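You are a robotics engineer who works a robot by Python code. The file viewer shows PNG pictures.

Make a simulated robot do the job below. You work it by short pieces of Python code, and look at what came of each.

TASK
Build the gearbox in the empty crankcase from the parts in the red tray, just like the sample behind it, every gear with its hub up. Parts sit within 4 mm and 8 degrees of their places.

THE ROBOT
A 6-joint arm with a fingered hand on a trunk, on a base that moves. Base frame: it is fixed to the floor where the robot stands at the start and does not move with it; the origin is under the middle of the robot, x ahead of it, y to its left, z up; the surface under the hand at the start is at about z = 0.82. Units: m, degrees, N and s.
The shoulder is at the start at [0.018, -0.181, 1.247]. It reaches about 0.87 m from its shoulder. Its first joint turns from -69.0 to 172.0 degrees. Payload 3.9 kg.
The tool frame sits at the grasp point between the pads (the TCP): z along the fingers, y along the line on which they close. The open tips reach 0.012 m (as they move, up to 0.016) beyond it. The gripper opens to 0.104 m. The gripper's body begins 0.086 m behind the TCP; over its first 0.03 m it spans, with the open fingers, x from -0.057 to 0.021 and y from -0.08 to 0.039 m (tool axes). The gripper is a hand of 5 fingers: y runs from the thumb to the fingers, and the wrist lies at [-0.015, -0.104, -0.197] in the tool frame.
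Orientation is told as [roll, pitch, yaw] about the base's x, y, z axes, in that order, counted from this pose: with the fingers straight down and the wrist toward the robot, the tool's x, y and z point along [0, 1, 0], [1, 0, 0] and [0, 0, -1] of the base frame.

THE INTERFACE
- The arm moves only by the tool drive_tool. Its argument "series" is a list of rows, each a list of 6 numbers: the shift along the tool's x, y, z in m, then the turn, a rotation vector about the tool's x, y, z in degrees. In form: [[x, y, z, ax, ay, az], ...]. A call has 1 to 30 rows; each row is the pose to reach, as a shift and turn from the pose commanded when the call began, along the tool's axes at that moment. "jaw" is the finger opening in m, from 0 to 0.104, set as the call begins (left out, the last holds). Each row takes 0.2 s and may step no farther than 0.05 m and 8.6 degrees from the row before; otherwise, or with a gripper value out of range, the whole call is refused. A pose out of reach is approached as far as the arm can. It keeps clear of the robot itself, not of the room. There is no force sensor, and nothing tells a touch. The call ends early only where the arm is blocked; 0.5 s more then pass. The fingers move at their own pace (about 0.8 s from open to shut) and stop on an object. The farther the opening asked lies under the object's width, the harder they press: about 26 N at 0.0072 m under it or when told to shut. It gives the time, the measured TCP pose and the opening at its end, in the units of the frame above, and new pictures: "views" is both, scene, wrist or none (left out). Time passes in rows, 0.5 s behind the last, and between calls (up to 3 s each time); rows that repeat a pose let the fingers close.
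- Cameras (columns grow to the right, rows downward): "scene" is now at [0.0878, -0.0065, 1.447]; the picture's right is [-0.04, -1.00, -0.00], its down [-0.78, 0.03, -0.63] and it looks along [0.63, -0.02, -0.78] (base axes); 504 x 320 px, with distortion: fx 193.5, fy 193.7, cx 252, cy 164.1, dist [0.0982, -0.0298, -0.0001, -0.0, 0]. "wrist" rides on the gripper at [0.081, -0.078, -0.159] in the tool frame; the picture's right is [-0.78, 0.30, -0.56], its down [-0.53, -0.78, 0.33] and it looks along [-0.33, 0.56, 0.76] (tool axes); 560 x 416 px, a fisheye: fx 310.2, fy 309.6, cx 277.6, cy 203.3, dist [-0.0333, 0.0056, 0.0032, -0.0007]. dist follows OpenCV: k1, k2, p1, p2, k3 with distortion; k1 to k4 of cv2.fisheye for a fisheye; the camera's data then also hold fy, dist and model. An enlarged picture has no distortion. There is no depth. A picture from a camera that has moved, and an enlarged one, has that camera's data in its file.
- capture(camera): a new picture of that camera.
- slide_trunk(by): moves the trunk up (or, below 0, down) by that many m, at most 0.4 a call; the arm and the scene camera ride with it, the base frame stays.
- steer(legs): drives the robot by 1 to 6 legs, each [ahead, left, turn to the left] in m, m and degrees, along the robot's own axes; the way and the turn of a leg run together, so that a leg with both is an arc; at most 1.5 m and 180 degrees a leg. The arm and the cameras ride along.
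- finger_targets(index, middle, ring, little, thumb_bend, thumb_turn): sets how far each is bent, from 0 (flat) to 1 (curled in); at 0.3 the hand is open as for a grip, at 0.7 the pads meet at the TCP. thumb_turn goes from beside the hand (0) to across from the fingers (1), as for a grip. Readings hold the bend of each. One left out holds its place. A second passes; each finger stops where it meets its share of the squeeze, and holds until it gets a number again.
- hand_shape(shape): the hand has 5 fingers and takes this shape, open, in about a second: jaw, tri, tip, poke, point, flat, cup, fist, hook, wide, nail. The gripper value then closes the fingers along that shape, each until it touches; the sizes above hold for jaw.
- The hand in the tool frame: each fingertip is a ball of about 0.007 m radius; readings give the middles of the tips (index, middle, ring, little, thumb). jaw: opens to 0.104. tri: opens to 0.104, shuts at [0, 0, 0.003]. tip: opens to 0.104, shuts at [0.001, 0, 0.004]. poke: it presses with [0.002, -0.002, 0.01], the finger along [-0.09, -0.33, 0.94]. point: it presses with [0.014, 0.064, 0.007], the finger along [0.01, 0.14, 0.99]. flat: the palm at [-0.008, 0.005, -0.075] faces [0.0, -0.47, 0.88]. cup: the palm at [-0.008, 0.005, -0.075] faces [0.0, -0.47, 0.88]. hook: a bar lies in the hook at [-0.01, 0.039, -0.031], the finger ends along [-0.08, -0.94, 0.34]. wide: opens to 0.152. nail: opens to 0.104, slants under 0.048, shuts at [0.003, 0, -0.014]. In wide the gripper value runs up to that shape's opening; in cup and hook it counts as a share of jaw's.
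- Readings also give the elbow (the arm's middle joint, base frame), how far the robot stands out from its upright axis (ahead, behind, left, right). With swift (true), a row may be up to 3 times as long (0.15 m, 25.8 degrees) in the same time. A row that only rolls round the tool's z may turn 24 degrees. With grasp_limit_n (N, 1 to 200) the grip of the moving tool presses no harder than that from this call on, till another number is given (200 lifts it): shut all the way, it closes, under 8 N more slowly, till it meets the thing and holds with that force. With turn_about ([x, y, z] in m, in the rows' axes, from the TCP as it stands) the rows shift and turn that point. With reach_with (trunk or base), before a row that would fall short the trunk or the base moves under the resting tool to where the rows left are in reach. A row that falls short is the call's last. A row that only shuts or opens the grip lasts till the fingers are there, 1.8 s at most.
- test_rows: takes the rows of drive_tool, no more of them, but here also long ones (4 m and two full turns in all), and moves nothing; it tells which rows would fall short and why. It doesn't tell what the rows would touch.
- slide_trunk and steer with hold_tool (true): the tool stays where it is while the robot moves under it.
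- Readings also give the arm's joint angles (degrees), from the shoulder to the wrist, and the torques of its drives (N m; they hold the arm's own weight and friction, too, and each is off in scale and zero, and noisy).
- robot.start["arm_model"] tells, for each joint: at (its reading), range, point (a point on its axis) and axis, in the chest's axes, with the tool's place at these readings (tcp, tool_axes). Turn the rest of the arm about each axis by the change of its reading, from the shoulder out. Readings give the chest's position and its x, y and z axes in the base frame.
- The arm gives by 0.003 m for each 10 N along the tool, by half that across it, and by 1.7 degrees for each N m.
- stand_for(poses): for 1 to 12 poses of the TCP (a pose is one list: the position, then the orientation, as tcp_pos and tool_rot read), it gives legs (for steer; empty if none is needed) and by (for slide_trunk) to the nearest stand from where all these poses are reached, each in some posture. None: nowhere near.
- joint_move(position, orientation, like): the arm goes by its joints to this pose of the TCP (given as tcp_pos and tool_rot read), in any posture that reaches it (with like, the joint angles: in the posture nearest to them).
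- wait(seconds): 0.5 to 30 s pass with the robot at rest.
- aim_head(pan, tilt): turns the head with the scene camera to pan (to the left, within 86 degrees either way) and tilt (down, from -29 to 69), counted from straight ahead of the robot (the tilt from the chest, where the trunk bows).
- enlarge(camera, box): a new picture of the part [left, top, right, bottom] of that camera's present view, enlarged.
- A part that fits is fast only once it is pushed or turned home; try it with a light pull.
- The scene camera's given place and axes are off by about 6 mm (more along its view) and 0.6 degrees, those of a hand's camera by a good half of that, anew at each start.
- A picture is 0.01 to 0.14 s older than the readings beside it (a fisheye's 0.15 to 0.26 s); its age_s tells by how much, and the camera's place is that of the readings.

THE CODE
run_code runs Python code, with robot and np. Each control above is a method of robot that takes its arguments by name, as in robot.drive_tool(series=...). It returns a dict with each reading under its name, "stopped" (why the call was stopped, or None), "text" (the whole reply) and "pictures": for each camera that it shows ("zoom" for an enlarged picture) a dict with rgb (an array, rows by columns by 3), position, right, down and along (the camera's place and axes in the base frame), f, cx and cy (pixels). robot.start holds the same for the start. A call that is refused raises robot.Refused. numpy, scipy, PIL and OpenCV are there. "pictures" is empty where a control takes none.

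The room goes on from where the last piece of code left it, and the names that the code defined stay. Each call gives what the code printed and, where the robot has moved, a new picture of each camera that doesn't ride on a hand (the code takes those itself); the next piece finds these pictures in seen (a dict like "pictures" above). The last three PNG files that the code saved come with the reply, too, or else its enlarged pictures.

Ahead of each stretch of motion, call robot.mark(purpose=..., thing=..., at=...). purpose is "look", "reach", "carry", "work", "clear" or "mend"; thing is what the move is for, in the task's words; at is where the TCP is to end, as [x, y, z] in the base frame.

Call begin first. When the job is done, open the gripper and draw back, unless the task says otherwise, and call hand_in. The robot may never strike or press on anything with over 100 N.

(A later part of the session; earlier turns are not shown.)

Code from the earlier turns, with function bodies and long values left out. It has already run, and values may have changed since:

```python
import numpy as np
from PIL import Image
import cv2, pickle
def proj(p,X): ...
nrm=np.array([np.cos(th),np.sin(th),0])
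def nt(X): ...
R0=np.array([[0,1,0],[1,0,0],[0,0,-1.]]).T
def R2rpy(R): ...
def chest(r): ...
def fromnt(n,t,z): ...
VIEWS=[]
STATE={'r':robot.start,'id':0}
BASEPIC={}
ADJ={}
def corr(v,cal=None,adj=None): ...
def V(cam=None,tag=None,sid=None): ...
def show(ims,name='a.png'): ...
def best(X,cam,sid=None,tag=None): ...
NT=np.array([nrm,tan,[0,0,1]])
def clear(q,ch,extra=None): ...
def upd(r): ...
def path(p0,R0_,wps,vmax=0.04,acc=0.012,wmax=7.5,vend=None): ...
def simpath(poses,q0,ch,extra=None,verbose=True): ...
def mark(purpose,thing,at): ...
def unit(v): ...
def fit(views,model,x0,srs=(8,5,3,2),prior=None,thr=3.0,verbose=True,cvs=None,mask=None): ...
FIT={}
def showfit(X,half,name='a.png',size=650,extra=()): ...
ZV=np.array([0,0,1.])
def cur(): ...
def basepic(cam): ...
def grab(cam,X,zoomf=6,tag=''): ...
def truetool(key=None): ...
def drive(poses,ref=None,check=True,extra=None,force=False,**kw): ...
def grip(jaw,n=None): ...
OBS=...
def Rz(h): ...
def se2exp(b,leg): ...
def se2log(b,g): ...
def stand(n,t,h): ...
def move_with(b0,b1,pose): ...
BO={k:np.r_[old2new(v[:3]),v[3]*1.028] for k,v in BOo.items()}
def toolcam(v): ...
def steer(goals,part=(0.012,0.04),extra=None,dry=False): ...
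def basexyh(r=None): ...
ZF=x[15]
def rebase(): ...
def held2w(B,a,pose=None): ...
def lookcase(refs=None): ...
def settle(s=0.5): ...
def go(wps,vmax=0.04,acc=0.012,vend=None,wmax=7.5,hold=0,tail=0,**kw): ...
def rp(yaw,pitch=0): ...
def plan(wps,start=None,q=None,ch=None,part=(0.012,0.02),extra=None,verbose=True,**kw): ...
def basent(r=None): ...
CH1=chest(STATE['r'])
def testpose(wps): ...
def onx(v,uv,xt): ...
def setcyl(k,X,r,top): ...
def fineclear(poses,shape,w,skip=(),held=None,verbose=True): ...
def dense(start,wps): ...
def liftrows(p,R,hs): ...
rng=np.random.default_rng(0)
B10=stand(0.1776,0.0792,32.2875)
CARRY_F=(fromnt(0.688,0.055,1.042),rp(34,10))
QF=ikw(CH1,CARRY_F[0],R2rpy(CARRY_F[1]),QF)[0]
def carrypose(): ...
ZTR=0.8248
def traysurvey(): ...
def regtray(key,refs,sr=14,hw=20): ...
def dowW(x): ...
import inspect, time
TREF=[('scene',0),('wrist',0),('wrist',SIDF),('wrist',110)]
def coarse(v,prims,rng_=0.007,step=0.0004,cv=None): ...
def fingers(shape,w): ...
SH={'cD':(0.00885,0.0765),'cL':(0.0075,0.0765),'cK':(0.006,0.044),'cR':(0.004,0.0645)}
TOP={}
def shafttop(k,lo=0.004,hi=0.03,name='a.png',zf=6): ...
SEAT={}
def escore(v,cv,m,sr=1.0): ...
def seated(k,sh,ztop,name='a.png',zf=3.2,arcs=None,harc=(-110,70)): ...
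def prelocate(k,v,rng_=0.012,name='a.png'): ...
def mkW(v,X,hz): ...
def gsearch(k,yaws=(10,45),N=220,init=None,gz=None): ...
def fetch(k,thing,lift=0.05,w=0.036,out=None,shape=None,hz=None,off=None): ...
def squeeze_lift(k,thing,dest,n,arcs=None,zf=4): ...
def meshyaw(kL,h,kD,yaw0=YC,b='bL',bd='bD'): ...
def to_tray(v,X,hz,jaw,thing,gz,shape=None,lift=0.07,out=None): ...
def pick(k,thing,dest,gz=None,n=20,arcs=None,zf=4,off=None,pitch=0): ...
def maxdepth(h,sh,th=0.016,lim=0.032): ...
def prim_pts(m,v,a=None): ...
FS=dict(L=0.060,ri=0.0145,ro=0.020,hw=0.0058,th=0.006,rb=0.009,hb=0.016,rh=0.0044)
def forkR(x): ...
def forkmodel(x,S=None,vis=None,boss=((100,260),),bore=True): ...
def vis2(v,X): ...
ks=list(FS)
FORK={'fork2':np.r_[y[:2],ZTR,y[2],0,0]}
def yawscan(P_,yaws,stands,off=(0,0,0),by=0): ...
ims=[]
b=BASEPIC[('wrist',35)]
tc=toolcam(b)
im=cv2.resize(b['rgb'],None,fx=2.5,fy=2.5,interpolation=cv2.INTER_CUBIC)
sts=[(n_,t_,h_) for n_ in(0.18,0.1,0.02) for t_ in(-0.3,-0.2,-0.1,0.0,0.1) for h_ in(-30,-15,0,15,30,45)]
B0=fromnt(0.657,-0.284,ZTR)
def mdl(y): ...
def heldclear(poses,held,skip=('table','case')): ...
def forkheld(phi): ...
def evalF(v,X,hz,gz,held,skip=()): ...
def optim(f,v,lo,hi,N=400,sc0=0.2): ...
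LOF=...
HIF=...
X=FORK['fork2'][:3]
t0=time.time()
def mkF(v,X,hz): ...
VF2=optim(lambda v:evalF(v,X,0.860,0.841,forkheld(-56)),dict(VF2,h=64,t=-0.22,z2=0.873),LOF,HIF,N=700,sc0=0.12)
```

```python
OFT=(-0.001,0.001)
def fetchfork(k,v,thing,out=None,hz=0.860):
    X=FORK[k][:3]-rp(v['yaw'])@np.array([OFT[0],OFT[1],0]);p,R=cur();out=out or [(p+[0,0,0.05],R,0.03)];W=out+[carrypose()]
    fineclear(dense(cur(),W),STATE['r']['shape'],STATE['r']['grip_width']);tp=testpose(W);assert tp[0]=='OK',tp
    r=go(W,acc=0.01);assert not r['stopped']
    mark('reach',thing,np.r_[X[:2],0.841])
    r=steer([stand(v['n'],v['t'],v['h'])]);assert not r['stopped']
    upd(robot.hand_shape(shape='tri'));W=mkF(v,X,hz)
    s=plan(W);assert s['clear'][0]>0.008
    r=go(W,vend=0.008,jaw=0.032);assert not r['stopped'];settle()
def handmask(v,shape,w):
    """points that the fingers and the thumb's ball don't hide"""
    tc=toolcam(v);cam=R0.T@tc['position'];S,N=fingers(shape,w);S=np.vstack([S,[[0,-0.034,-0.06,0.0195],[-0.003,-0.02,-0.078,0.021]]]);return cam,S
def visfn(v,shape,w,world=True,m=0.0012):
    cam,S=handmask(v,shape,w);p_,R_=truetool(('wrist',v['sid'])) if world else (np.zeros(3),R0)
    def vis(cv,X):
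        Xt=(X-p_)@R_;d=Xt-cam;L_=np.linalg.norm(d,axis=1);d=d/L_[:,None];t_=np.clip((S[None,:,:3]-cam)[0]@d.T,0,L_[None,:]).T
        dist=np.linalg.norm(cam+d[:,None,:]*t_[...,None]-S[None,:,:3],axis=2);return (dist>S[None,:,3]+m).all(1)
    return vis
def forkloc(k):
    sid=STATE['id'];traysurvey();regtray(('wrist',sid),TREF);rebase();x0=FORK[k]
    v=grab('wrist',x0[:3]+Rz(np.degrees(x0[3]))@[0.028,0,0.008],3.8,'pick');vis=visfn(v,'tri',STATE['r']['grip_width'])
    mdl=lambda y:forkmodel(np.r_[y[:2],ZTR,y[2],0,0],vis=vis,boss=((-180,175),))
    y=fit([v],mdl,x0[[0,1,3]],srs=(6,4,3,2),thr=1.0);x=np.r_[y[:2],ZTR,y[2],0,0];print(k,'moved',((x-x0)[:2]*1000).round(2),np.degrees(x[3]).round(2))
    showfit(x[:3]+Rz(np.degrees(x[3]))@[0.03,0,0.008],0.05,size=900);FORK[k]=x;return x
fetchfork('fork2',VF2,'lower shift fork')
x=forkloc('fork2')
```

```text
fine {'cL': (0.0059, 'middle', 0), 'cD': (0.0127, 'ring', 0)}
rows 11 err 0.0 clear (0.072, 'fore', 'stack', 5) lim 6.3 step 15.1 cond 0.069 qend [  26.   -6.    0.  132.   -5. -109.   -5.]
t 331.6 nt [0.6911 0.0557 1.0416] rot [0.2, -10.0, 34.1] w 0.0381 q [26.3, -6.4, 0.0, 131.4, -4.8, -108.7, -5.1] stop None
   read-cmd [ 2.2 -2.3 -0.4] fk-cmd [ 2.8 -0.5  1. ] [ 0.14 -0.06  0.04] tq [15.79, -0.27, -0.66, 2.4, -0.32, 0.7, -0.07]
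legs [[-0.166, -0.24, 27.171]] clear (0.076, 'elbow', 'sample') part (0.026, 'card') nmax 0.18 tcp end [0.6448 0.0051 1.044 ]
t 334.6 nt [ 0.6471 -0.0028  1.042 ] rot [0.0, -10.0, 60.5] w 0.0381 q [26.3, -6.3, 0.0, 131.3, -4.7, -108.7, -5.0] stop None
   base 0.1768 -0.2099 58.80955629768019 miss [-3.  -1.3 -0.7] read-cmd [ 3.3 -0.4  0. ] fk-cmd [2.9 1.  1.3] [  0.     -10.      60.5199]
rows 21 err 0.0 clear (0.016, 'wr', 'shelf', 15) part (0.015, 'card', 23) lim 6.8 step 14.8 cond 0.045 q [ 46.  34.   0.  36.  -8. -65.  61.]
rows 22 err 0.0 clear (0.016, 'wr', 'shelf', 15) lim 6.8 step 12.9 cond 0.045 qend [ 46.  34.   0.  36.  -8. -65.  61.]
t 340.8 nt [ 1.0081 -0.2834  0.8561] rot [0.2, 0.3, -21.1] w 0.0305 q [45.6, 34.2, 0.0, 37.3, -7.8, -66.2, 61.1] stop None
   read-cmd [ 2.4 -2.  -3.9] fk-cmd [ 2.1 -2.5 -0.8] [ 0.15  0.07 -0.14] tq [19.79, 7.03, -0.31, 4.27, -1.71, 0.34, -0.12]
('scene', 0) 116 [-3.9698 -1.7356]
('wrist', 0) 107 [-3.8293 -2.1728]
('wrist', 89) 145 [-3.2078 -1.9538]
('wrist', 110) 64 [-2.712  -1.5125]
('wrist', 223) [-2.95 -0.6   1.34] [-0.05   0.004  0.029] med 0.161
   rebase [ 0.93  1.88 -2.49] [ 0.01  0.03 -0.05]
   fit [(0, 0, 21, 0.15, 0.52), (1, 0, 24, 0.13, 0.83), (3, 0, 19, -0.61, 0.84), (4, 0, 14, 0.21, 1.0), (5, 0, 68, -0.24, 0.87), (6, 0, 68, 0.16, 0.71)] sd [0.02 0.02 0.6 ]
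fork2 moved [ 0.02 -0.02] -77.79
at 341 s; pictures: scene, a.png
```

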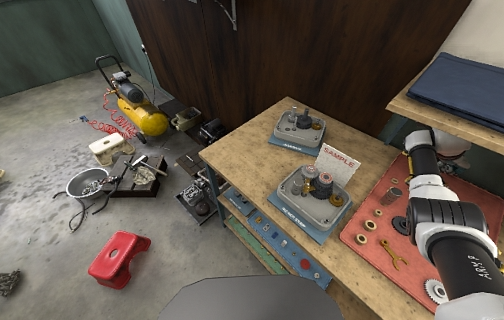

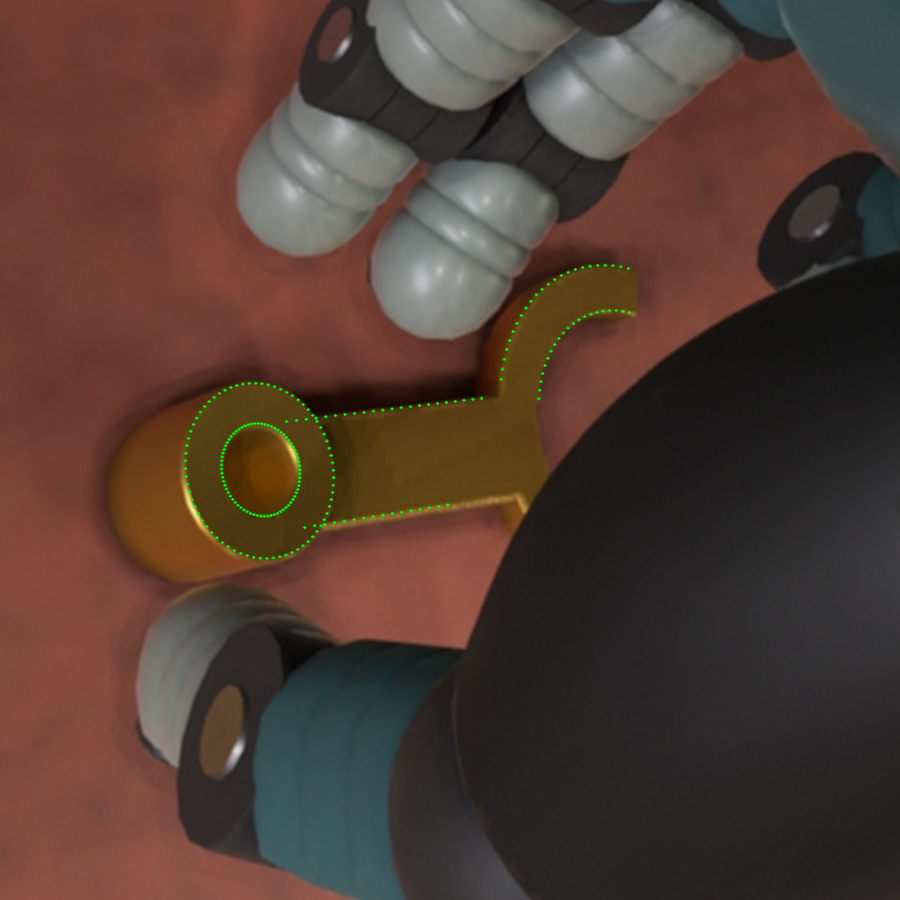

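```python
def heldfork(v,x0,verbose=True,w=None,zs=0.001,extra_vis=None):
    tc=toolcam(v);vis0=visfn(v,'tri',0.012,world=False,m=0.0008)
    def mdl(x):
        ms=forkmodel(x,vis=None,boss=((-75,-20),(125,165)));out=[]
        for m in ms:
            if m[0]=='q':
                R=forkR(x);loc=(m[1]-x[:3])@R;keep=loc[:,0]>0.0195
                m=('q',m[1],m[2],m[3],(lambda cv,X,keep=keep:keep&vis0(cv,X)&(extra_vis(X) if extra_vis else True)),0)
            out.append(m)
        R=forkR(x);ax=R[:,2]
        return out+[('c',x[:3],0.0088,ax,[(-80,-10)],0)]
    x0=np.array(x0,float);x0[:3]+=coarse(v,mdl(x0)[5:7],0.004,cv=tc);bs=None
    for d in np.radians(np.arange(-9,9.1,0.75)):
        x=x0+[0,0,0,d,0,0];sc=sum(escore(v,tc,m) for m in mdl(x)[:5] if prim_pts(m,tc) is not None)
        if bs is None or sc>bs[0]: bs=(sc,x)
    x=fit([v],mdl,bs[1],srs=(6,4,3,2),thr=1.0,cvs=[tc],prior=lambda x:[(x[2]-x0[2])/zs,(x[4]-x0[4])/0.05,(x[5]-x0[5])/0.05],verbose=verbose)
    print('   fork in hand (y,x,up)',(x[:3]*1000).round(2),'yaw',np.degrees(x[3]).round(2),'tilt',np.degrees(x[4:6]).round(2));return x
def forkpick(k,v,dest,thing,gz=0.8412,pitch=2,n=12):
    x=FORK[k];R=rp(v['yaw'],pitch);p=np.r_[x[:2],gz-0.004]-R@np.array([OFT[0],OFT[1],0.004]);p0=cur()[0]
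    r=drive(path(*cur(),[(np.r_[p[:2],min(gz+0.012,p0[2]-0.004)],R,0.008),(p,R)],vmax=0.012,acc=0.006,vend=0.004,wmax=3))
    r=grip(0.0,n);r=settle();print(r['grip_width'],np.array(r['fingertips'])[[0,1,4]].tolist(),r['joint torques'][0])
    Ru=R@R0.T;ax=Ru.T@ZV;x0=np.r_[Ru.T@(x[:3]-p),x[3]-np.radians(v['yaw']),ax[0],ax[1]]
    assert 0.005<r['grip_width']<0.018
    mark('carry',thing,dest);p,R=cur()
    r=drive(liftrows(p,R,(0.003,0.009,0.018,0.026)),check=False);r=settle();print('   lifted',r['grip_width'])
    hv=grab('wrist',held2w([0.012,-0.016,-0.008],ZV)[0],4,'hand');Image.fromarray(hv['rgb']).save('a.png')
    h=heldfork(hv,x0);showfit(h[:3]+forkR(h)@[0.025,0,0.006],0.045,size=1000);return h
h=forkpick('fork2',VF2,BO['bR'][:3]+[0,0,0.04],'lower shift fork')
```

```text
rows 4 err 0.0 clear (0.038, 'hand', 'wall', 0) lim 33.7 step 1.3 cond 0.047 qend [ 44.  33.   0.  36. -11. -63.  64.]
t 343.1 nt [ 1.0077 -0.2837  0.8417] rot [-0.1, -1.9, -20.9] w 0.0305 q [43.6, 33.3, 0.0, 37.0, -10.2, -63.5, 63.6] stop None
   read-cmd [ 2.2 -2.4  0.5] fk-cmd [ 0.6 -3.1  2.5] [0.07 0.08 0.04] tq [19.0, 7.73, -0.51, 4.49, -1.49, 0.21, -0.08]
t 344.4 nt [ 1.0077 -0.2839  0.8415] rot [-0.1, -1.9, -20.9] w 0.0091 q [43.6, 33.3, 0.0, 37.0, -10.2, -63.6, 63.6] stop None
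   read-cmd [ 2.2 -2.6  0.3] fk-cmd [ 0.4 -3.4  2.3] [ 0.02  0.15 -0.02] tq [18.82, 7.01, -0.64, 4.24, -1.67, 0.28, -0.08]
   tips [[0.0103, 0.0079, 0.0033], [-0.0089, 0.0121, 0.0049], [0.0002, -0.0132, 0.0029]] [0.68, 0.66, 0.96, 0.97, 0.65, 1.0]
0.0086 [[0.0093, 0.0079, 0.0043], [-0.0091, 0.0121, 0.0035], [0.0002, -0.0132, 0.0029]] 19.27
t 346.2 nt [ 1.0064 -0.2826  0.8679] rot [-0.1, -1.6, -21.0] w 0.0089 q [42.6, 34.5, 0.0, 43.3, -8.4, -68.9, 62.0] stop None
   read-cmd [ 0.7 -1.6  0.7] fk-cmd [-0.  -2.8  2.9] [-0.02  0.13  0.01] tq [19.56, 7.99, -0.5, 4.31, -1.75, 0.42, -0.11]
   lifted 0.0076
   fit [(0, 0, 16, -0.06, 0.94), (1, 0, 24, 0.19, 0.71), (3, 0, 7, -0.48, 0.71), (4, 0, 5, 0.11, 1.0), (5, 0, 16, -0.25, 0.75), (6, 0, 61, 0.18, 0.69), (7, 0, 15, 0.09, 1.0)] sd [0.13 0.11 0.22 0.81 2.81 2.09]
   fork in hand (y,x,up) [  0.58  -1.24 -17.52] yaw -59.45 tilt [ 3.81 -2.25]
at 347 s; pictures: scene, a.png
```

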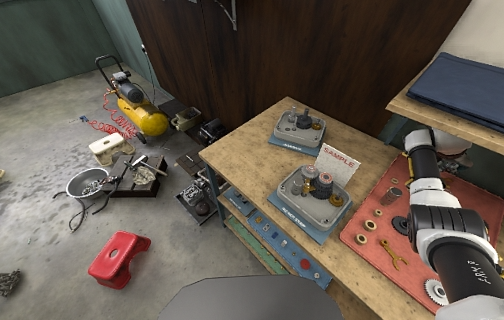

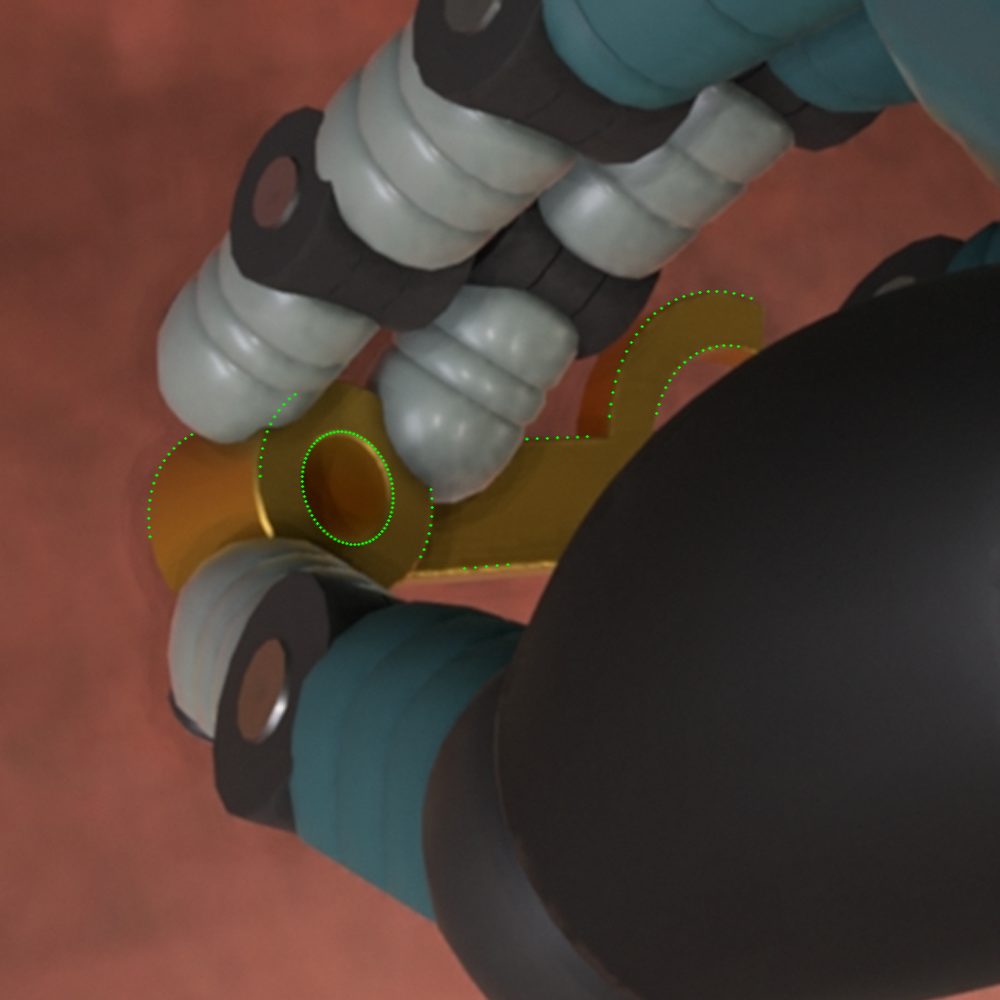

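```python
def forkpose(h,B,psi,dz=0):
    """hand pose that puts the boss's bottom at B (+dz), level, pointing to psi (degrees)"""
    Ru=Rz(psi)@forkR(h).T;return np.array(B)+[0,0,dz]-Ru@h[:3],Ru@R0
PSI={k:np.degrees(np.arctan2(*(BO[b][:2]-BO['bR'][:2])[::-1])) for k,b in(('D','bD'),('L','bL'))};print(PSI)
b_now=basexyh();ch_now=chest(STATE['r']);held=forkheld(-59.5)
pH,RH=forkpose(h,BO['bR'][:3],PSI['D'],0.083);pL,RL=forkpose(h,BO['bR'][:3],PSI['D'],0.024);print(nt(pH),R2rpy(RH))
for st in [tuple(basent()),(0.178,-0.15,55),(0.178,-0.1,50),(0.178,-0.05,50),(0.178,0.0,45),(0.178,0.08,40),(0.178,0.08,32.3)]:
    ST=stand(*st);c0=move_with(B10,ST,CARRY_F);ch=move_with(B10,ST,CH1)
    W=[(fromnt(0.79,0.16,1.02),RH,0.05),(pH,RH,0.01),(pL,RL)]
    ps=path(*c0,W);s=simpath(ps,QF,ch,verbose=False)
    print(np.round(st,3),nt(c0[0]).round(3),'err',round(s['err'],4),s['clear'],'lim',round(s['lim'],1),'cond',round(s['cond'],3),s['q'].round(0),'j2min',s['Q'][:,1].min().round(0),heldclear(dense(c0,W[:2]),held),len(ps))
```

```text
{'D': np.float64(6.107067922517607), 'L': np.float64(59.285578439198176)}
[0.8425 0.1949 0.9667] [-2.2468 -3.803  65.6355]
[ 0.18  -0.211 58.813] [ 0.647 -0.005  1.042] err 0.0 (0.057, 'elbow', 'stack', 4) lim 7.6 cond 0.036 [ 64.  -0.   0.  29.   3. -51.  -8.] j2min -6.0 (0.016, 'card', 9) 12
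[ 0.178 -0.15  55.   ] [0.658 0.025 1.042] err 0.0 (0.047, 'elbow', 'stack', 4) lim 7.5 cond 0.074 [ 55.  -0.   0.  49.   6. -61. -12.] j2min -6.0 (0.02, 'card', 5) 11
[ 0.178 -0.1   50.   ] [0.672 0.032 1.042] err 0.0 (0.045, 'fore', 'stack', 10) lim 7.4 cond 0.073 [ 51.  -2.   0.  57.   7. -66. -16.] j2min -6.0 (0.021, 'card', 3) 11
[ 0.178 -0.05  50.   ] [0.672 0.082 1.042] err 0.0 (0.022, 'fore', 'stack', 9) lim 7.3 cond 0.073 [ 44.   3.   0.  69.  12. -72. -17.] j2min -5.0 (0.044, 'card', 0) 10
[ 0.178  0.    45.   ] [0.681 0.089 1.042] err 0.0 (0.019, 'fore', 'stack', 9) lim 7.2 cond 0.073 [ 43.   2.   0.  72.  14. -74. -21.] j2min -5.0 (0.047, 'card', 0) 10
[ 0.178  0.08  40.   ] [0.687 0.125 1.042] err 0.0 (0.012, 'fore', 'stack', 9) lim 6.9 cond 0.071 [ 39.   5.   0.  79.  20. -78. -25.] j2min -4.0 (0.075, 'card', 0) 10
[ 0.178  0.08  32.3  ] [0.688 0.056 1.042] err 0.0 (0.036, 'fore', 'stack', 10) lim 7.0 cond 0.072 [ 45.  -4.   0.  69.  16. -76. -31.] j2min -6.0 (0.022, 'card', 0) 11
at 347 s; pictures: none, as the robot has not moved
```

```python
def forkback(k,v,h,st):
    X=FORK[k][:3];held=forkheld(np.degrees(h[3]));held=[[a[0],a[1],0.021,a[3]] for a in held]
    W=mkF(v,X,0.86)[:-1][::-1]+[carrypose()]
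    if cur()[0][2]>0.866: W=W[1:] if nt(X)[0]>0.8 else W
    pd=dense(cur(),W);fc=fineclear(pd,'tri',0.012,held=held);hc=heldclear(pd,held);print('   held',hc)
    assert min([a[0] for a in fc.values()]+[1])>0.004 and hc[0]>0.008
    r=go(W,acc=0.01);assert not r['stopped'] and r['grip_width']>0.004
    r=steer([stand(*st)],part=(0.02,0.08));r=settle();print(r['grip_width']);assert r['grip_width']>0.004
    lookcase();T=shafttop('cR',hi=0.025)
    hv=grab('wrist',held2w([0.012,-0.016,-0.008],ZV)[0],4,'hand');h=heldfork(hv,h);showfit(h[:3]+forkR(h)@[0.025,0,0.006],0.045,'b.png',size=800);return h
h=forkback('fork2',VF2,h,(0.178,-0.1,50))
Image.fromarray(basepic('wrist')['rgb']).resize((1120,832)).save('c.png')
```

```text
fine {}
   held (0.014, 'card', 136)
rows 21 err 0.0 clear (0.02, 'wr', 'shelf', 4) lim 6.3 step 13.4 cond 0.056 qend [  26.   -6.    0.  132.   -5. -109.   -5.]
t 351.4 nt [ 0.6507 -0.0066  1.0447] rot [0.4, -10.1, 60.6] w 0.0077 q [26.3, -4.1, 0.0, 132.1, -2.4, -109.5, -3.5] stop None
   read-cmd [ 3.5 -1.1  2.7] fk-cmd [ 3.5 -1.1  3.9] [0.21 0.09 0.17] tq [14.95, -0.15, -0.38, 3.04, -0.39, 0.94, -0.06]
legs [[0.076, 0.08, -8.815]] clear (0.067, 'elbow', 'sample') part (0.019, 'card') nmax 0.178 tcp end [0.6742 0.0287 1.0469]
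t 353.3 nt [0.6752 0.0282 1.0451] rot [0.4, -10.1, 51.8] w 0.0075 q [26.2, -3.9, 0.0, 132.3, -2.2, -109.6, -3.3] stop None
   base 0.1755 -0.0981 49.9281512465379 miss [-2.8  1.3 -0.1] read-cmd [ 4.4 -2.8  3.1] fk-cmd [ 3.2 -2.6  3.2] [  0.     -10.      51.6387]
0.0075
('wrist', 231) ('scene', 0) 313 [-0.1349 -3.765 ]
('wrist', 231) ('wrist', 8) 295 [-0.0429 -3.8576]
('wrist', 231) [6.12 2.58 0.29] [ 0.273 -0.21   0.234] med 0.068
   rebase [ 4.12 -3.07  2.1 ] [0.36 0.17 0.11]
   fit [(0, 0, 26, -0.15, 1.0), (1, 0, 27, -0.02, 1.0)] sd [0.04 0.04]
   top cR -bore [ 1.6   1.62 64.5 ] change [1.6  1.62 0.  ]
   fit [(0, 0, 11, 0.32, 0.91), (1, 0, 23, -0.94, 0.43), (3, 0, 7, -1.01, 0.29), (4, 0, 4, -0.01, 1.0), (5, 0, 17, -0.34, 0.94), (6, 0, 50, 0.21, 0.7), (7, 0, 15, -0.01, 1.0)] sd [0.14 0.11 0.24 0.94 2.99 2.24]
   fork in hand (y,x,up) [  0.33  -0.89 -17.77] yaw -61.39 tilt [ 4.03 -2.04]
at 354 s; pictures: scene, a.png, b.png, c.png
```

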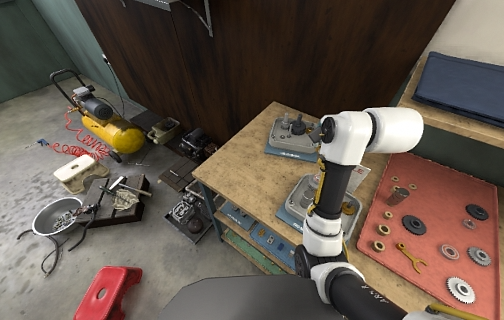

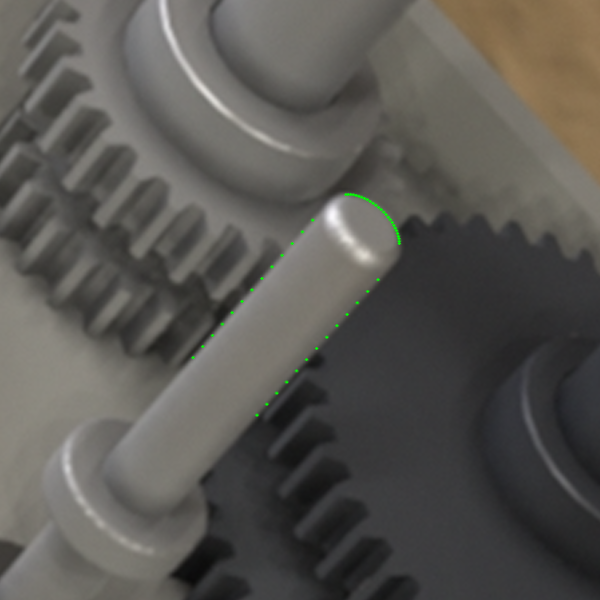

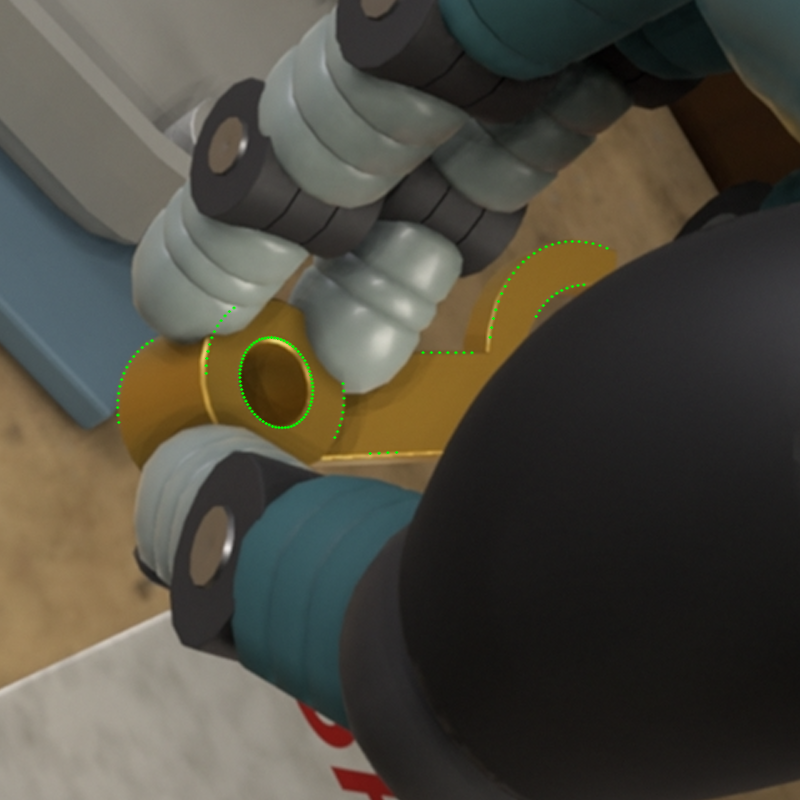

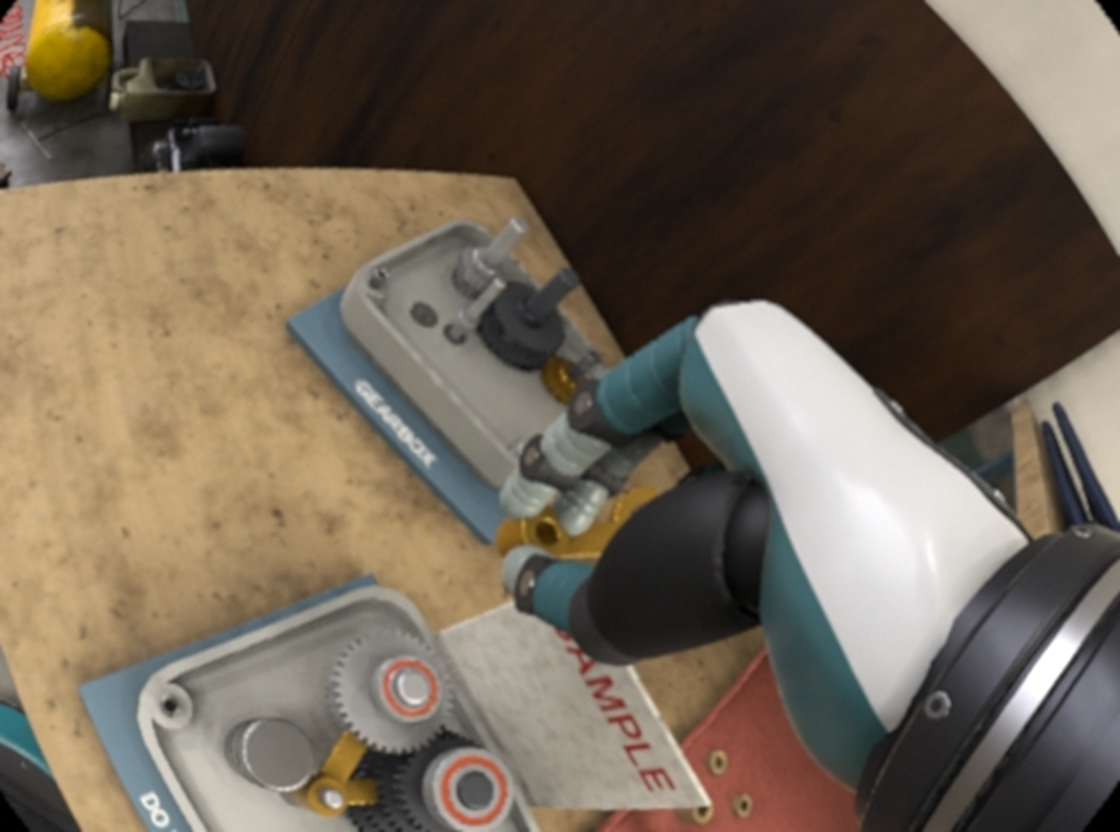

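```python
T0=TOP['cR'];c_=[]
for v in VIEWS:
    if v['cam']=='wrist' and v['sid']>=136 and ('wrist',v['sid']) in ADJ and v['tag'] in('table','top','seat','hand'):
        u=proj(corr(v),np.array([T0,T0-[0,0,0.012]]));H_,W_=v['rgb'].shape[:2]
        if (u>12).all() and (u[:,0]<W_-12).all() and (u[:,1]<H_-12).all(): c_.append(v)
print([(v['vid'],v['sid'],v['tag'],int(v['f'])) for v in c_])
vs=[V('wrist','top',231)[-1]]+[v for v in c_ if v['sid'] in(143,157,200,214,182)][:4]
b=BO['bR'][:3]
def model(x):
    c=x[:3];ax=unit(c-b);return [('s',c-ax*0.003,c-ax*0.02,0.004,(-1,1),0),('c',c-ax*0.0005,0.0036,ax,[(115,245)],0)]
x=fit(vs,model,T0,srs=(6,4,2),thr=1.0);print((x-b)*1000);showfit(x-[0,0,0.008],0.018,size=380)
```

```text
[(414, 136, 'table', 499), (417, 136, 'table', 761), (418, 136, 'table', 613), (420, 136, 'top', 1649), (436, 143, 'seat', 832), (447, 155, 'table', 491), (450, 155, 'table', 759), (451, 155, 'table', 611), (453, 155, 'top', 1466), (458, 157, 'table', 725), (461, 157, 'seat', 808), (464, 161, 'table', 712), (477, 176, 'table', 469), (480, 176, 'table', 748), (481, 176, 'table', 598), (505, 194, 'table', 477), (508, 194, 'table', 752), (509, 194, 'table', 604), (511, 194, 'top', 1604), (522, 200, 'seat', 849), (541, 212, 'table', 496), (544, 212, 'table', 761), (545, 212, 'table', 612), (547, 212, 'top', 1486), (552, 214, 'table', 729), (558, 218, 'table', 714), (570, 231, 'table', 630), (573, 231, 'table', 781), (574, 231, 'table', 707), (576, 231, 'top', 1712)]
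   fit [(0, 0, 22, -0.1, 1.0), (0, 1, 20, 0.29, 0.7), (0, 2, 21, -0.06, 0.76), (0, 3, 21, 0.21, 0.71), (0, 4, 20, -0.11, 1.0), (1, 0, 27, 0.08, 1.0), (1, 1, 27, -0.49, 0.56), (1, 2, 27, -0.12, 0.81), (1, 3, 27, -0.11, 0.74), (1, 4, 25, 0.11, 0.64)] sd [0.02 0.02 0.04]
[ 0.229   0.2996 65.8201]
at 354 s; pictures: a.png
```

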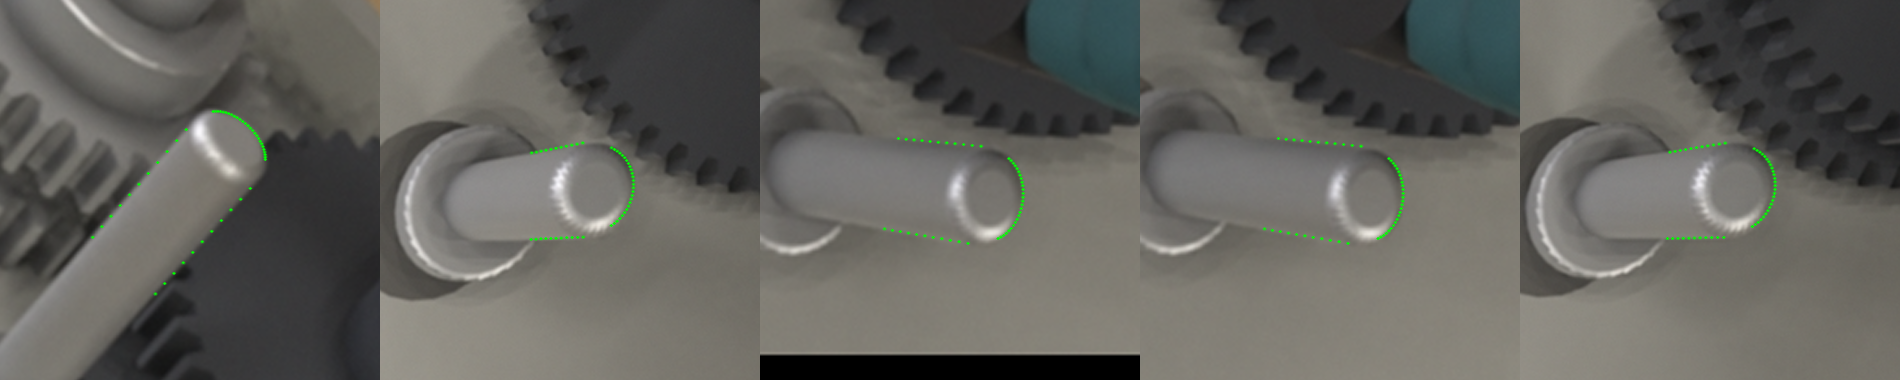

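```python
SH['cR']=(0.004,0.0658);TOP['cR']=x.copy();setcyl('cR',x,0.004,x[2])
def forkover(h,key,via):
    T=TOP['cR'];pH,RH=forkpose(h,np.r_[T[:2],ZF],PSI[key],0.086);pL,RL=forkpose(h,np.r_[T[:2],ZF],PSI[key],0.0705)
    W=[(via,RH,0.05),(pH+[0,0,0.022],RH,0.02),(pL,RL)]
    held=[[a[0],a[1],0.021,a[3]] for a in forkheld(np.degrees(h[3]))]
    pd=dense(cur(),W);print('   held',heldclear(pd,held));fineclear(pd,'tri',0.012,held=held[:3]);s=plan(W,acc=0.01,vend=0.005)
    off=[np.linalg.norm((p_-pH)[:2]) for p_,R_ in pd if p_[2]<pH[2]-0.004];print('   off-axis below the shaft top',max(off))
    assert heldclear(pd,held)[0]>0.008 and s['clear'][0]>0.01
    r=go(W,acc=0.01,vend=0.005);assert not r['stopped'];return settle()
def forkcheck(h,key,zhub):
    lookcase();hv=grab('wrist',held2w([0.012,-0.016,-0.008],ZV)[0],4,'hand');h=heldfork(hv,h)
    p_,R_=cur();Ru=R_@R0.T;B=p_+Ru@h[:3];Rf=Ru@forkR(h);J=B+Rf@[0.06,0,0];b=BO['b'+key][:3]
    print('   boss-rod',((B-TOP['cR'])*1000).round(2),'jaw-shaft',((J-b)*1000).round(2),'tilt',np.degrees(Rf[:2,2]).round(2),'psi',np.degrees(np.arctan2(Rf[1,0],Rf[0,0])).round(2))
    tf=lambda X:Ru.T@(np.array(X)-p_);zt=Ru.T@ZV
    showfit(h[:3]+forkR(h)@[0.022,0,0.002],0.05,'b.png',size=1000,extra=[('c',tf(TOP['cR'])-zt*0.0005,0.0036,zt,None,0),('s',tf(TOP['cR']),tf(TOP['cR']-[0,0,0.03]),0.004,(-1,1),0),('c',tf(b+[0,0,zhub]),0.0134,zt,None,0)]);return h
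mark('carry','lower shift fork',BO['bR'][:3]+[0,0,0.042])
r=forkover(h,'D',fromnt(0.77,0.145,1.035));print(r['grip_width'])
h=forkcheck(h,'D',0.032)
```

```text
held (0.018, 'card', 0)
   fine {'cR': (0.0014, 'held', 70), 'cD': (0.0096, 'held', 70)}
rows 13 err 0.0 clear (0.046, 'elbow', 'stack', 4) part (0.03, 'card', 0) lim 6.6 step 10.1 cond 0.07 q [ 54.  -1.   0.  60.  10. -72. -17.]
   off-axis below the shaft top 0.0
rows 13 err 0.0 clear (0.046, 'elbow', 'stack', 4) lim 6.6 step 10.1 cond 0.07 qend [ 54.  -1.   0.  60.  10. -72. -17.]
t 356.8 nt [0.8445 0.195  0.9545] rot [-1.8, -4.1, 67.4] w 0.0083 q [53.2, -1.2, 0.0, 61.9, 9.1, -73.2, -16.9] stop None
   read-cmd [1.3 0.2 0. ] fk-cmd [0.5 1.2 1. ] [ 0.16 -0.04 -0.12] tq [25.3, -0.31, -0.52, 4.98, -0.8, 0.95, -0.13]
0.0083
('wrist', 233) ('scene', 0) 219 [-0.4995 -0.0044]
('wrist', 233) ('wrist', 8) 225 [-0.5352 -0.0011]
('wrist', 233) [-0.39  1.11 -0.18] [0.137 0.075 0.28 ] med 0.066
   rebase [-0.19 -0.62 -0.34] [ 0.28  0.04 -0.14]
   fit [(0, 0, 11, 0.13, 1.0), (1, 0, 24, 0.06, 1.0), (3, 0, 7, -0.3, 1.0), (5, 0, 19, -0.19, 0.79), (6, 0, 67, 0.18, 0.75), (7, 0, 15, -0.12, 1.0)] sd [0.14 0.12 0.24 0.81 2.85 2.01]
   fork in hand (y,x,up) [  0.44  -0.54 -17.78] yaw -61.59 tilt [ 2.78 -2.35]
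   boss-rod [-0.48 -0.3   4.33] jaw-shaft [-0.25 -0.33 70.48] tilt [-0.15 -1.55] psi 5.79
at 357 s; pictures: scene, b.png
```

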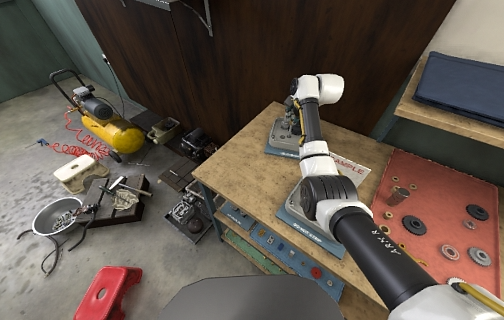

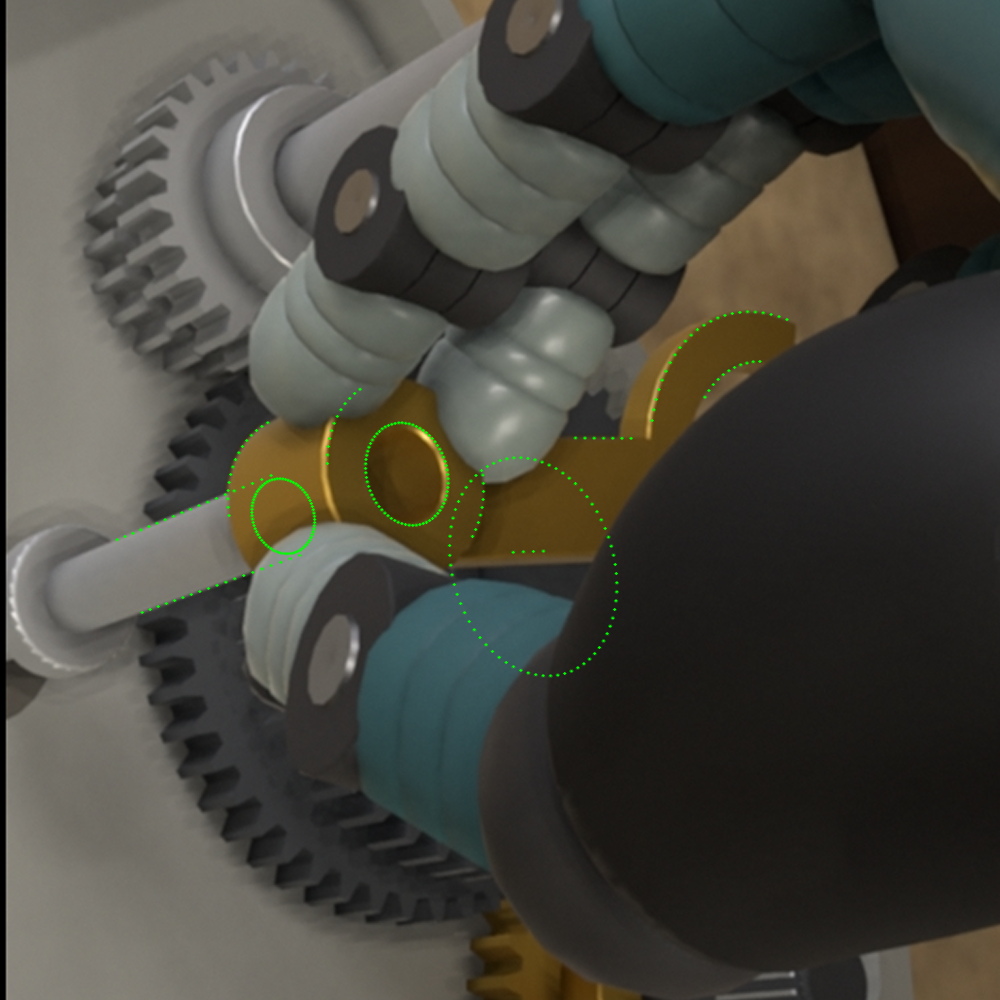

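```python
hv=V('wrist','hand',STATE['id'])[-1]
def showpx(px,X,half,size):
    c=FIT['cv'][0];u0=proj(c,np.array(X));hp_=half*hv['f']/((np.array(X)-c['position'])@c['along']);return (np.array(px)-size/2)/(size/(2*hp_))+u0
Xc=h[:3]+forkR(h)@[0.022,0,0.002]
for nm,px in(('PIP',(533,18)),('DIP',(355,200))): print(nm,[onx(hv,showpx(px,Xc,0.05,1000),xt).round(4).tolist() for xt in(0.0155,0.017)])
def forkrows(h,key,zs,keepR=True,dpsi=0):
    T=TOP['cR'];b=BO['bR'][:3];out=[]
    Ru=cur()[1]@R0.T;Rf=Ru@forkR(h);psi=np.degrees(np.arctan2(Rf[1,0],Rf[0,0]))
    for z in zs:
        B=b+(T-b)*min(z/(T[2]-ZF),1);B[2]=ZF+z;tg=(SEAT[{'D':'D2','L':'L3'}[key]][:2]+BO['b'+key][:2])/2-B[:2]
        want=np.degrees(np.arctan2(tg[1],tg[0]))+dpsi
        if keepR: R2=Rz(want-psi)@Ru;out.append((B-R2@h[:3],R2@R0))
        else: out.append(forkpose(h,B,want))
    return out
for w in(0.012,0.021): fineclear(forkrows(h,'D',(0.024,)),'tri',w)
t0=STATE['r']['joint torques'][0]
r=drive(forkrows(h,'D',(0.068,0.0655,0.0625,0.059)));print(r['joint torques'][0]-t0);assert r['joint torques'][0]-t0>-2.2
r=drive(forkrows(h,'D',(0.052,0.043,0.037)));r=settle();print(r['joint torques'][0]-t0)
h=forkcheck(h,'D',0.032)
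```

```text
PIP [[0.0155, 0.0299, -0.0258], [0.017, 0.0276, -0.0288]]
DIP [[0.0155, 0.0186, -0.0041], [0.017, 0.0165, -0.0076]]
   fine {'cR': (0.0025, 'middle', 0), 'cD': (0.0096, 'little', 0), 'cL': (0.0102, 'middle', 0), 'pD2': (0.0129, 'middle', 0)}
   fine {'cR': (0.0064, 'middle', 0), 'cL': (0.0066, 'middle', 0), 'cD': (0.0096, 'little', 0), 'pD2': (0.0123, 'middle', 0)}
rows 4 err 0.0 clear (0.057, 'fore', 'stack', 3) lim 22.1 step 0.8 cond 0.097 qend [ 53.  -1.   0.  61.  10. -71. -17.]
t 359.2 nt [0.8448 0.1954 0.9435] rot [-1.8, -4.1, 67.4] w 0.0083 q [52.6, -1.2, 0.0, 60.7, 9.1, -71.5, -17.2] stop None
   read-cmd [1.3 1.1 0.5] fk-cmd [0.5 1.7 0.1] [-0.23 -0.09 -0.03] tq [26.34, -0.29, -0.45, 5.21, -0.84, 0.83, -0.09]
0.7199999999999989
rows 3 err 0.0 clear (0.048, 'fore', 'stack', 2) lim 22.1 step 1.3 cond 0.093 qend [ 51.  -1.   0.  59.  10. -68. -18.]
t 360.2 nt [0.846  0.1964 0.9199] rot [-1.7, -4.1, 67.4] w 0.0083 q [51.7, -1.1, 0.0, 58.3, 9.5, -68.2, -17.8] stop None
   read-cmd [ 2.3  2.4 -1.1] fk-cmd [1.6 2.3 0.4] [-0.11 -0.03 -0.12] tq [26.01, 0.02, -0.53, 5.32, -0.83, 0.85, -0.08]
-0.26000000000000156
('wrist', 236) ('scene', 0) 195 [-0.171  -0.8228]
('wrist', 236) ('wrist', 8) 194 [-0.1531 -0.8133]
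('wrist', 236) [ 0.02 -0.26  1.23] [-0.076  0.036  0.08 ] med 0.06
   rebase [ 0.68  0.49 -0.65] [-0.01  0.01 -0.12]
   fit [(0, 0, 8, 0.02, 0.5), (1, 0, 1, 1.4, 0.0), (5, 0, 15, 0.06, 0.53), (6, 0, 36, -0.24, 0.61), (7, 0, 6, -0.29, 0.33)] sd [0.23 0.23 0.4  1.7  4.44 4.26]
   fork in hand (y,x,up) [  2.37  -3.29 -17.78] yaw -52.18 tilt [ 5.2  -2.28]
   boss-rod [  3.85   1.06 -29.22] jaw-shaft [ 2.26 10.65 35.69] tilt [0.71 0.71] psi 15.15
at 361 s; pictures: scene, b.png
```

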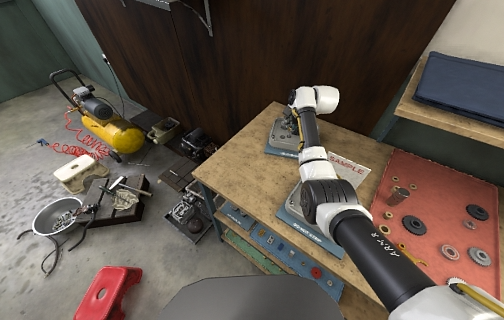

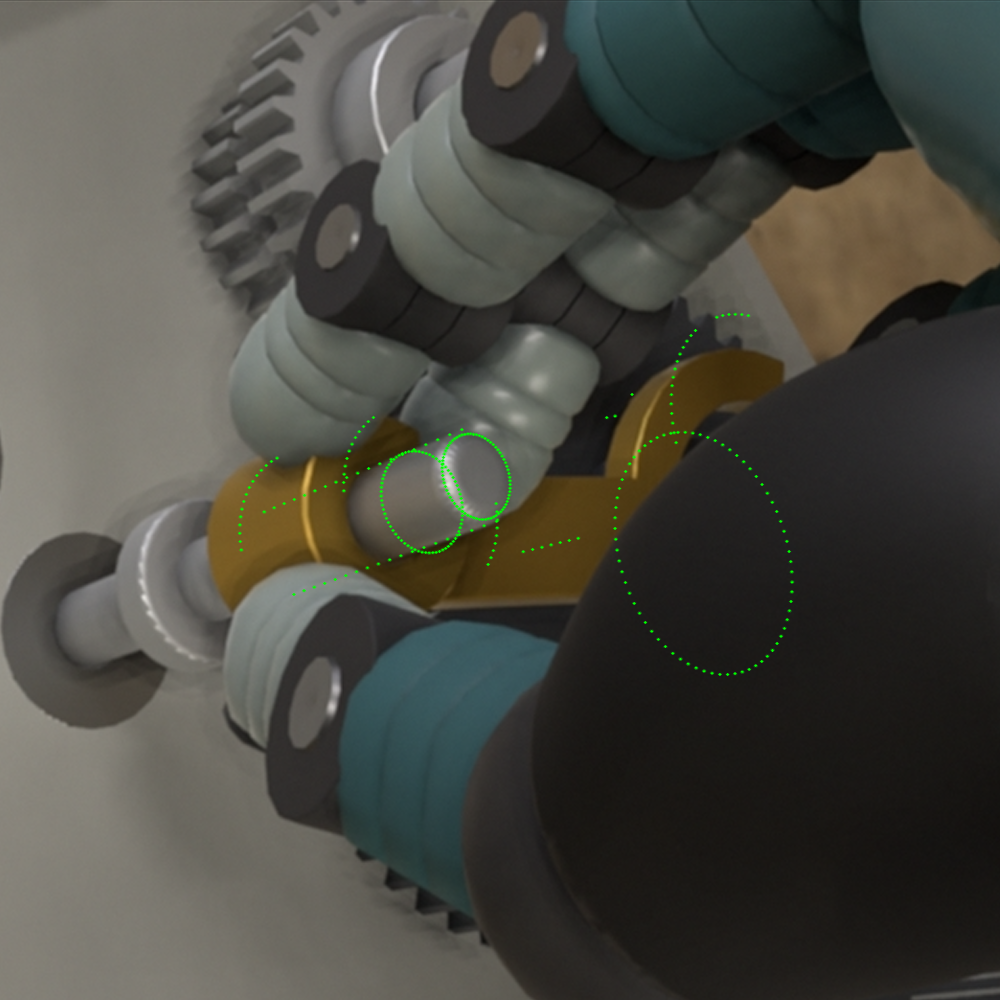

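```python
def heldfork2(v,x0):
    tc=toolcam(v);vis0=visfn(v,'tri',0.012,world=False,m=0.0008)
    def mdl(x):
        out=[];R=forkR(x);ax=R[:,2]
        for m in forkmodel(x,boss=None,bore=False):
            keep=((m[1]-x[:3])@R)[:,0]>0.027;out.append(('q',m[1],m[2],m[3],(lambda cv,X,keep=keep:keep&vis0(cv,X)),0))
        return out+[('c',x[:3],0.0088,ax,[(-80,-10)],0),('c',x[:3]+ax*FS['hb'],FS['rb'],ax,[(-60,-10)],0),('c',x[:3]+ax*FS['hb'],FS['rh'],ax,[(-70,30)],0)]
    x=fit([v],mdl,x0,srs=(6,4,3,2),thr=1.0,cvs=[tc],prior=lambda x:[(x[2]-x0[2])/0.0004,(x[4]-x0[4])/0.015,(x[5]-x0[5])/0.015])
    print('   fork in hand (y,x,up)',(x[:3]*1000).round(2),'yaw',np.degrees(x[3]).round(2),'tilt',np.degrees(x[4:6]).round(2));return x
def forkreport(h,key,zhub):
    p_,R_=cur();Ru=R_@R0.T;B=p_+Ru@h[:3];Rf=Ru@forkR(h);J=B+Rf@[0.06,0,0];b=BO['b'+key][:3]
    print('   boss-bore',((B-BO['bR'][:3])*1000).round(2),'jaw-shaft',((J-b)*1000).round(2),'tilt',np.degrees(Rf[:2,2]).round(2),'psi',np.degrees(np.arctan2(Rf[1,0],Rf[0,0])).round(2))
    tf=lambda X:Ru.T@(np.array(X)-p_);zt=Ru.T@ZV
    showfit(h[:3]+forkR(h)@[0.022,0,0.002],0.05,'b.png',size=1000,extra=[('c',tf(TOP['cR'])-zt*0.0005,0.0036,zt,None,0),('c',tf(b+[0,0,zhub]),0.0134,zt,None,0)])
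h_=np.r_[0.00044,-0.00054,-0.01778,np.radians([-61.59,3.2,-2.3])]
h=heldfork2(V('wrist','hand',STATE['id'])[-1],h_);forkreport(h,'D',0.032);print(SEAT['D2'][:2]-BO['bD'][:2])
```

```text
fit [(0, 0, 11, 0.09, 0.91), (1, 0, 22, 0.17, 0.91), (3, 0, 7, -0.69, 1.0), (5, 0, 15, 0.04, 1.0), (6, 0, 10, -0.07, 0.9), (7, 0, 16, 0.61, 0.5)] sd [0.11 0.09 0.18 0.88 2.86 2.26]
   fork in hand (y,x,up) [  0.31  -0.59 -17.82] yaw -61.47 tilt [ 2.85 -2.22]
   boss-bore [ 0.81  0.51 36.31] jaw-shaft [ 0.77  0.28 36.71] tilt [-0.23 -1.43] psi 5.89
[ 0.     -0.0001]
at 361 s; pictures: b.png
```

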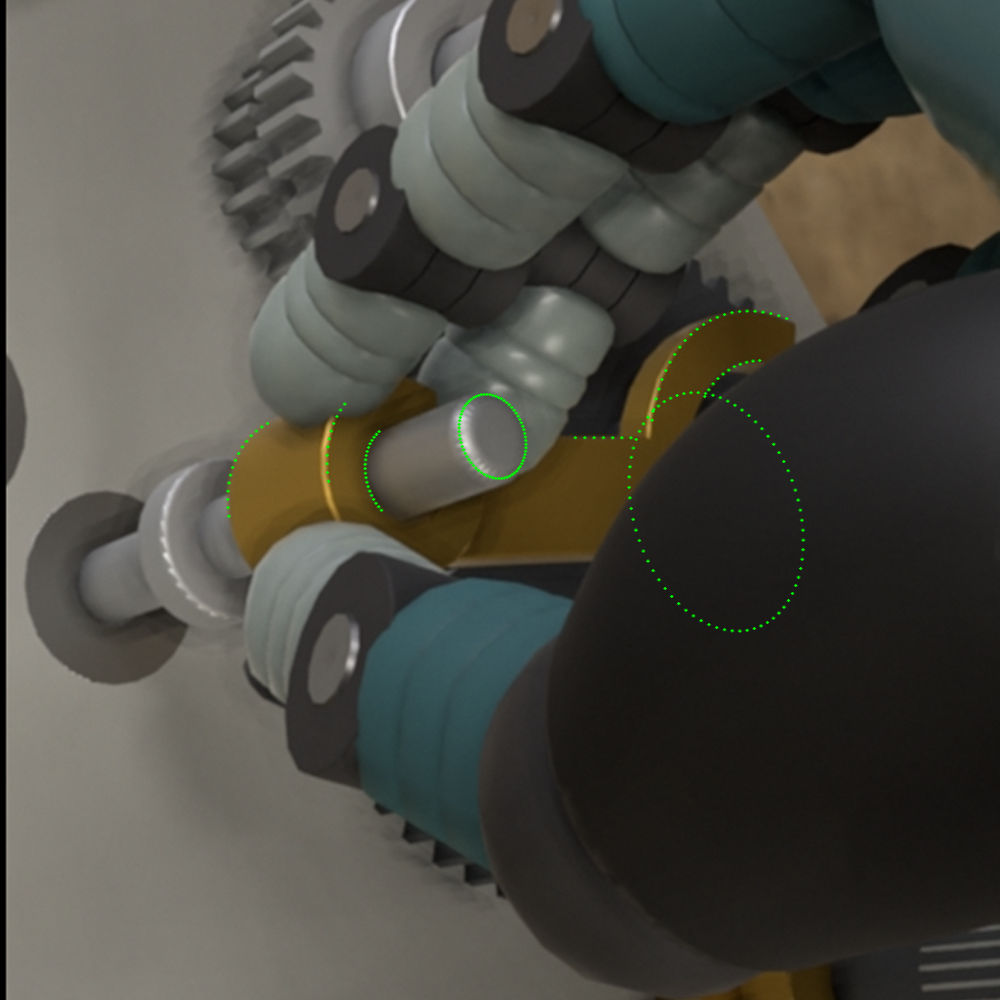

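```python
t0=STATE['r']['joint torques'][0]
r=drive(forkrows(h,'D',(0.034,0.031,0.0275,0.0245)));r=settle();print(r['joint torques'][0]-t0)
lookcase();hv=grab('wrist',held2w([0.012,-0.016,-0.008],ZV)[0],4,'hand');h=heldfork2(hv,h);forkreport(h,'D',0.032)
```

```text
rows 4 err 0.0 clear (0.044, 'fore', 'stack', 3) lim 22.1 step 0.5 cond 0.091 qend [ 51.  -1.   0.  57.  10. -66. -18.]
t 361.8 nt [0.844  0.1956 0.9093] rot [-1.8, -4.1, 67.4] w 0.0083 q [50.9, -1.2, 0.0, 57.5, 9.4, -66.7, -18.0] stop None
   read-cmd [0.6 1.1 0.8] fk-cmd [0.1 1.6 0.5] [-0.22 -0.03 -0.11] tq [25.98, -0.06, -0.32, 5.17, -0.78, 0.89, -0.1]
0.08999999999999986
('wrist', 238) ('scene', 0) 182 [-1.1444  0.6517]
('wrist', 238) ('wrist', 8) 187 [-1.1164  0.7007]
('wrist', 238) [-0.43 -0.95 -0.71] [-0.036  0.023  0.031] med 0.059
   rebase [-1.06  0.39  0.96] [-0.01 -0.01 -0.05]
   fit [(0, 0, 10, 0.01, 0.9), (1, 0, 21, 0.01, 0.76), (3, 0, 4, -0.07, 0.5), (5, 0, 15, 0.12, 0.93), (6, 0, 10, -0.04, 0.9), (7, 0, 10, -0.06, 0.8)] sd [0.11 0.09 0.18 0.99 3.15 2.21]
   fork in hand (y,x,up) [  0.32  -0.63 -17.89] yaw -61.5 tilt [ 2.84 -2.17]
   boss-bore [-0.94  0.49 25.44] jaw-shaft [-1.06  0.23 25.91] tilt [-0.29 -1.41] psi 5.87
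at 362 s; pictures: scene, b.png
```

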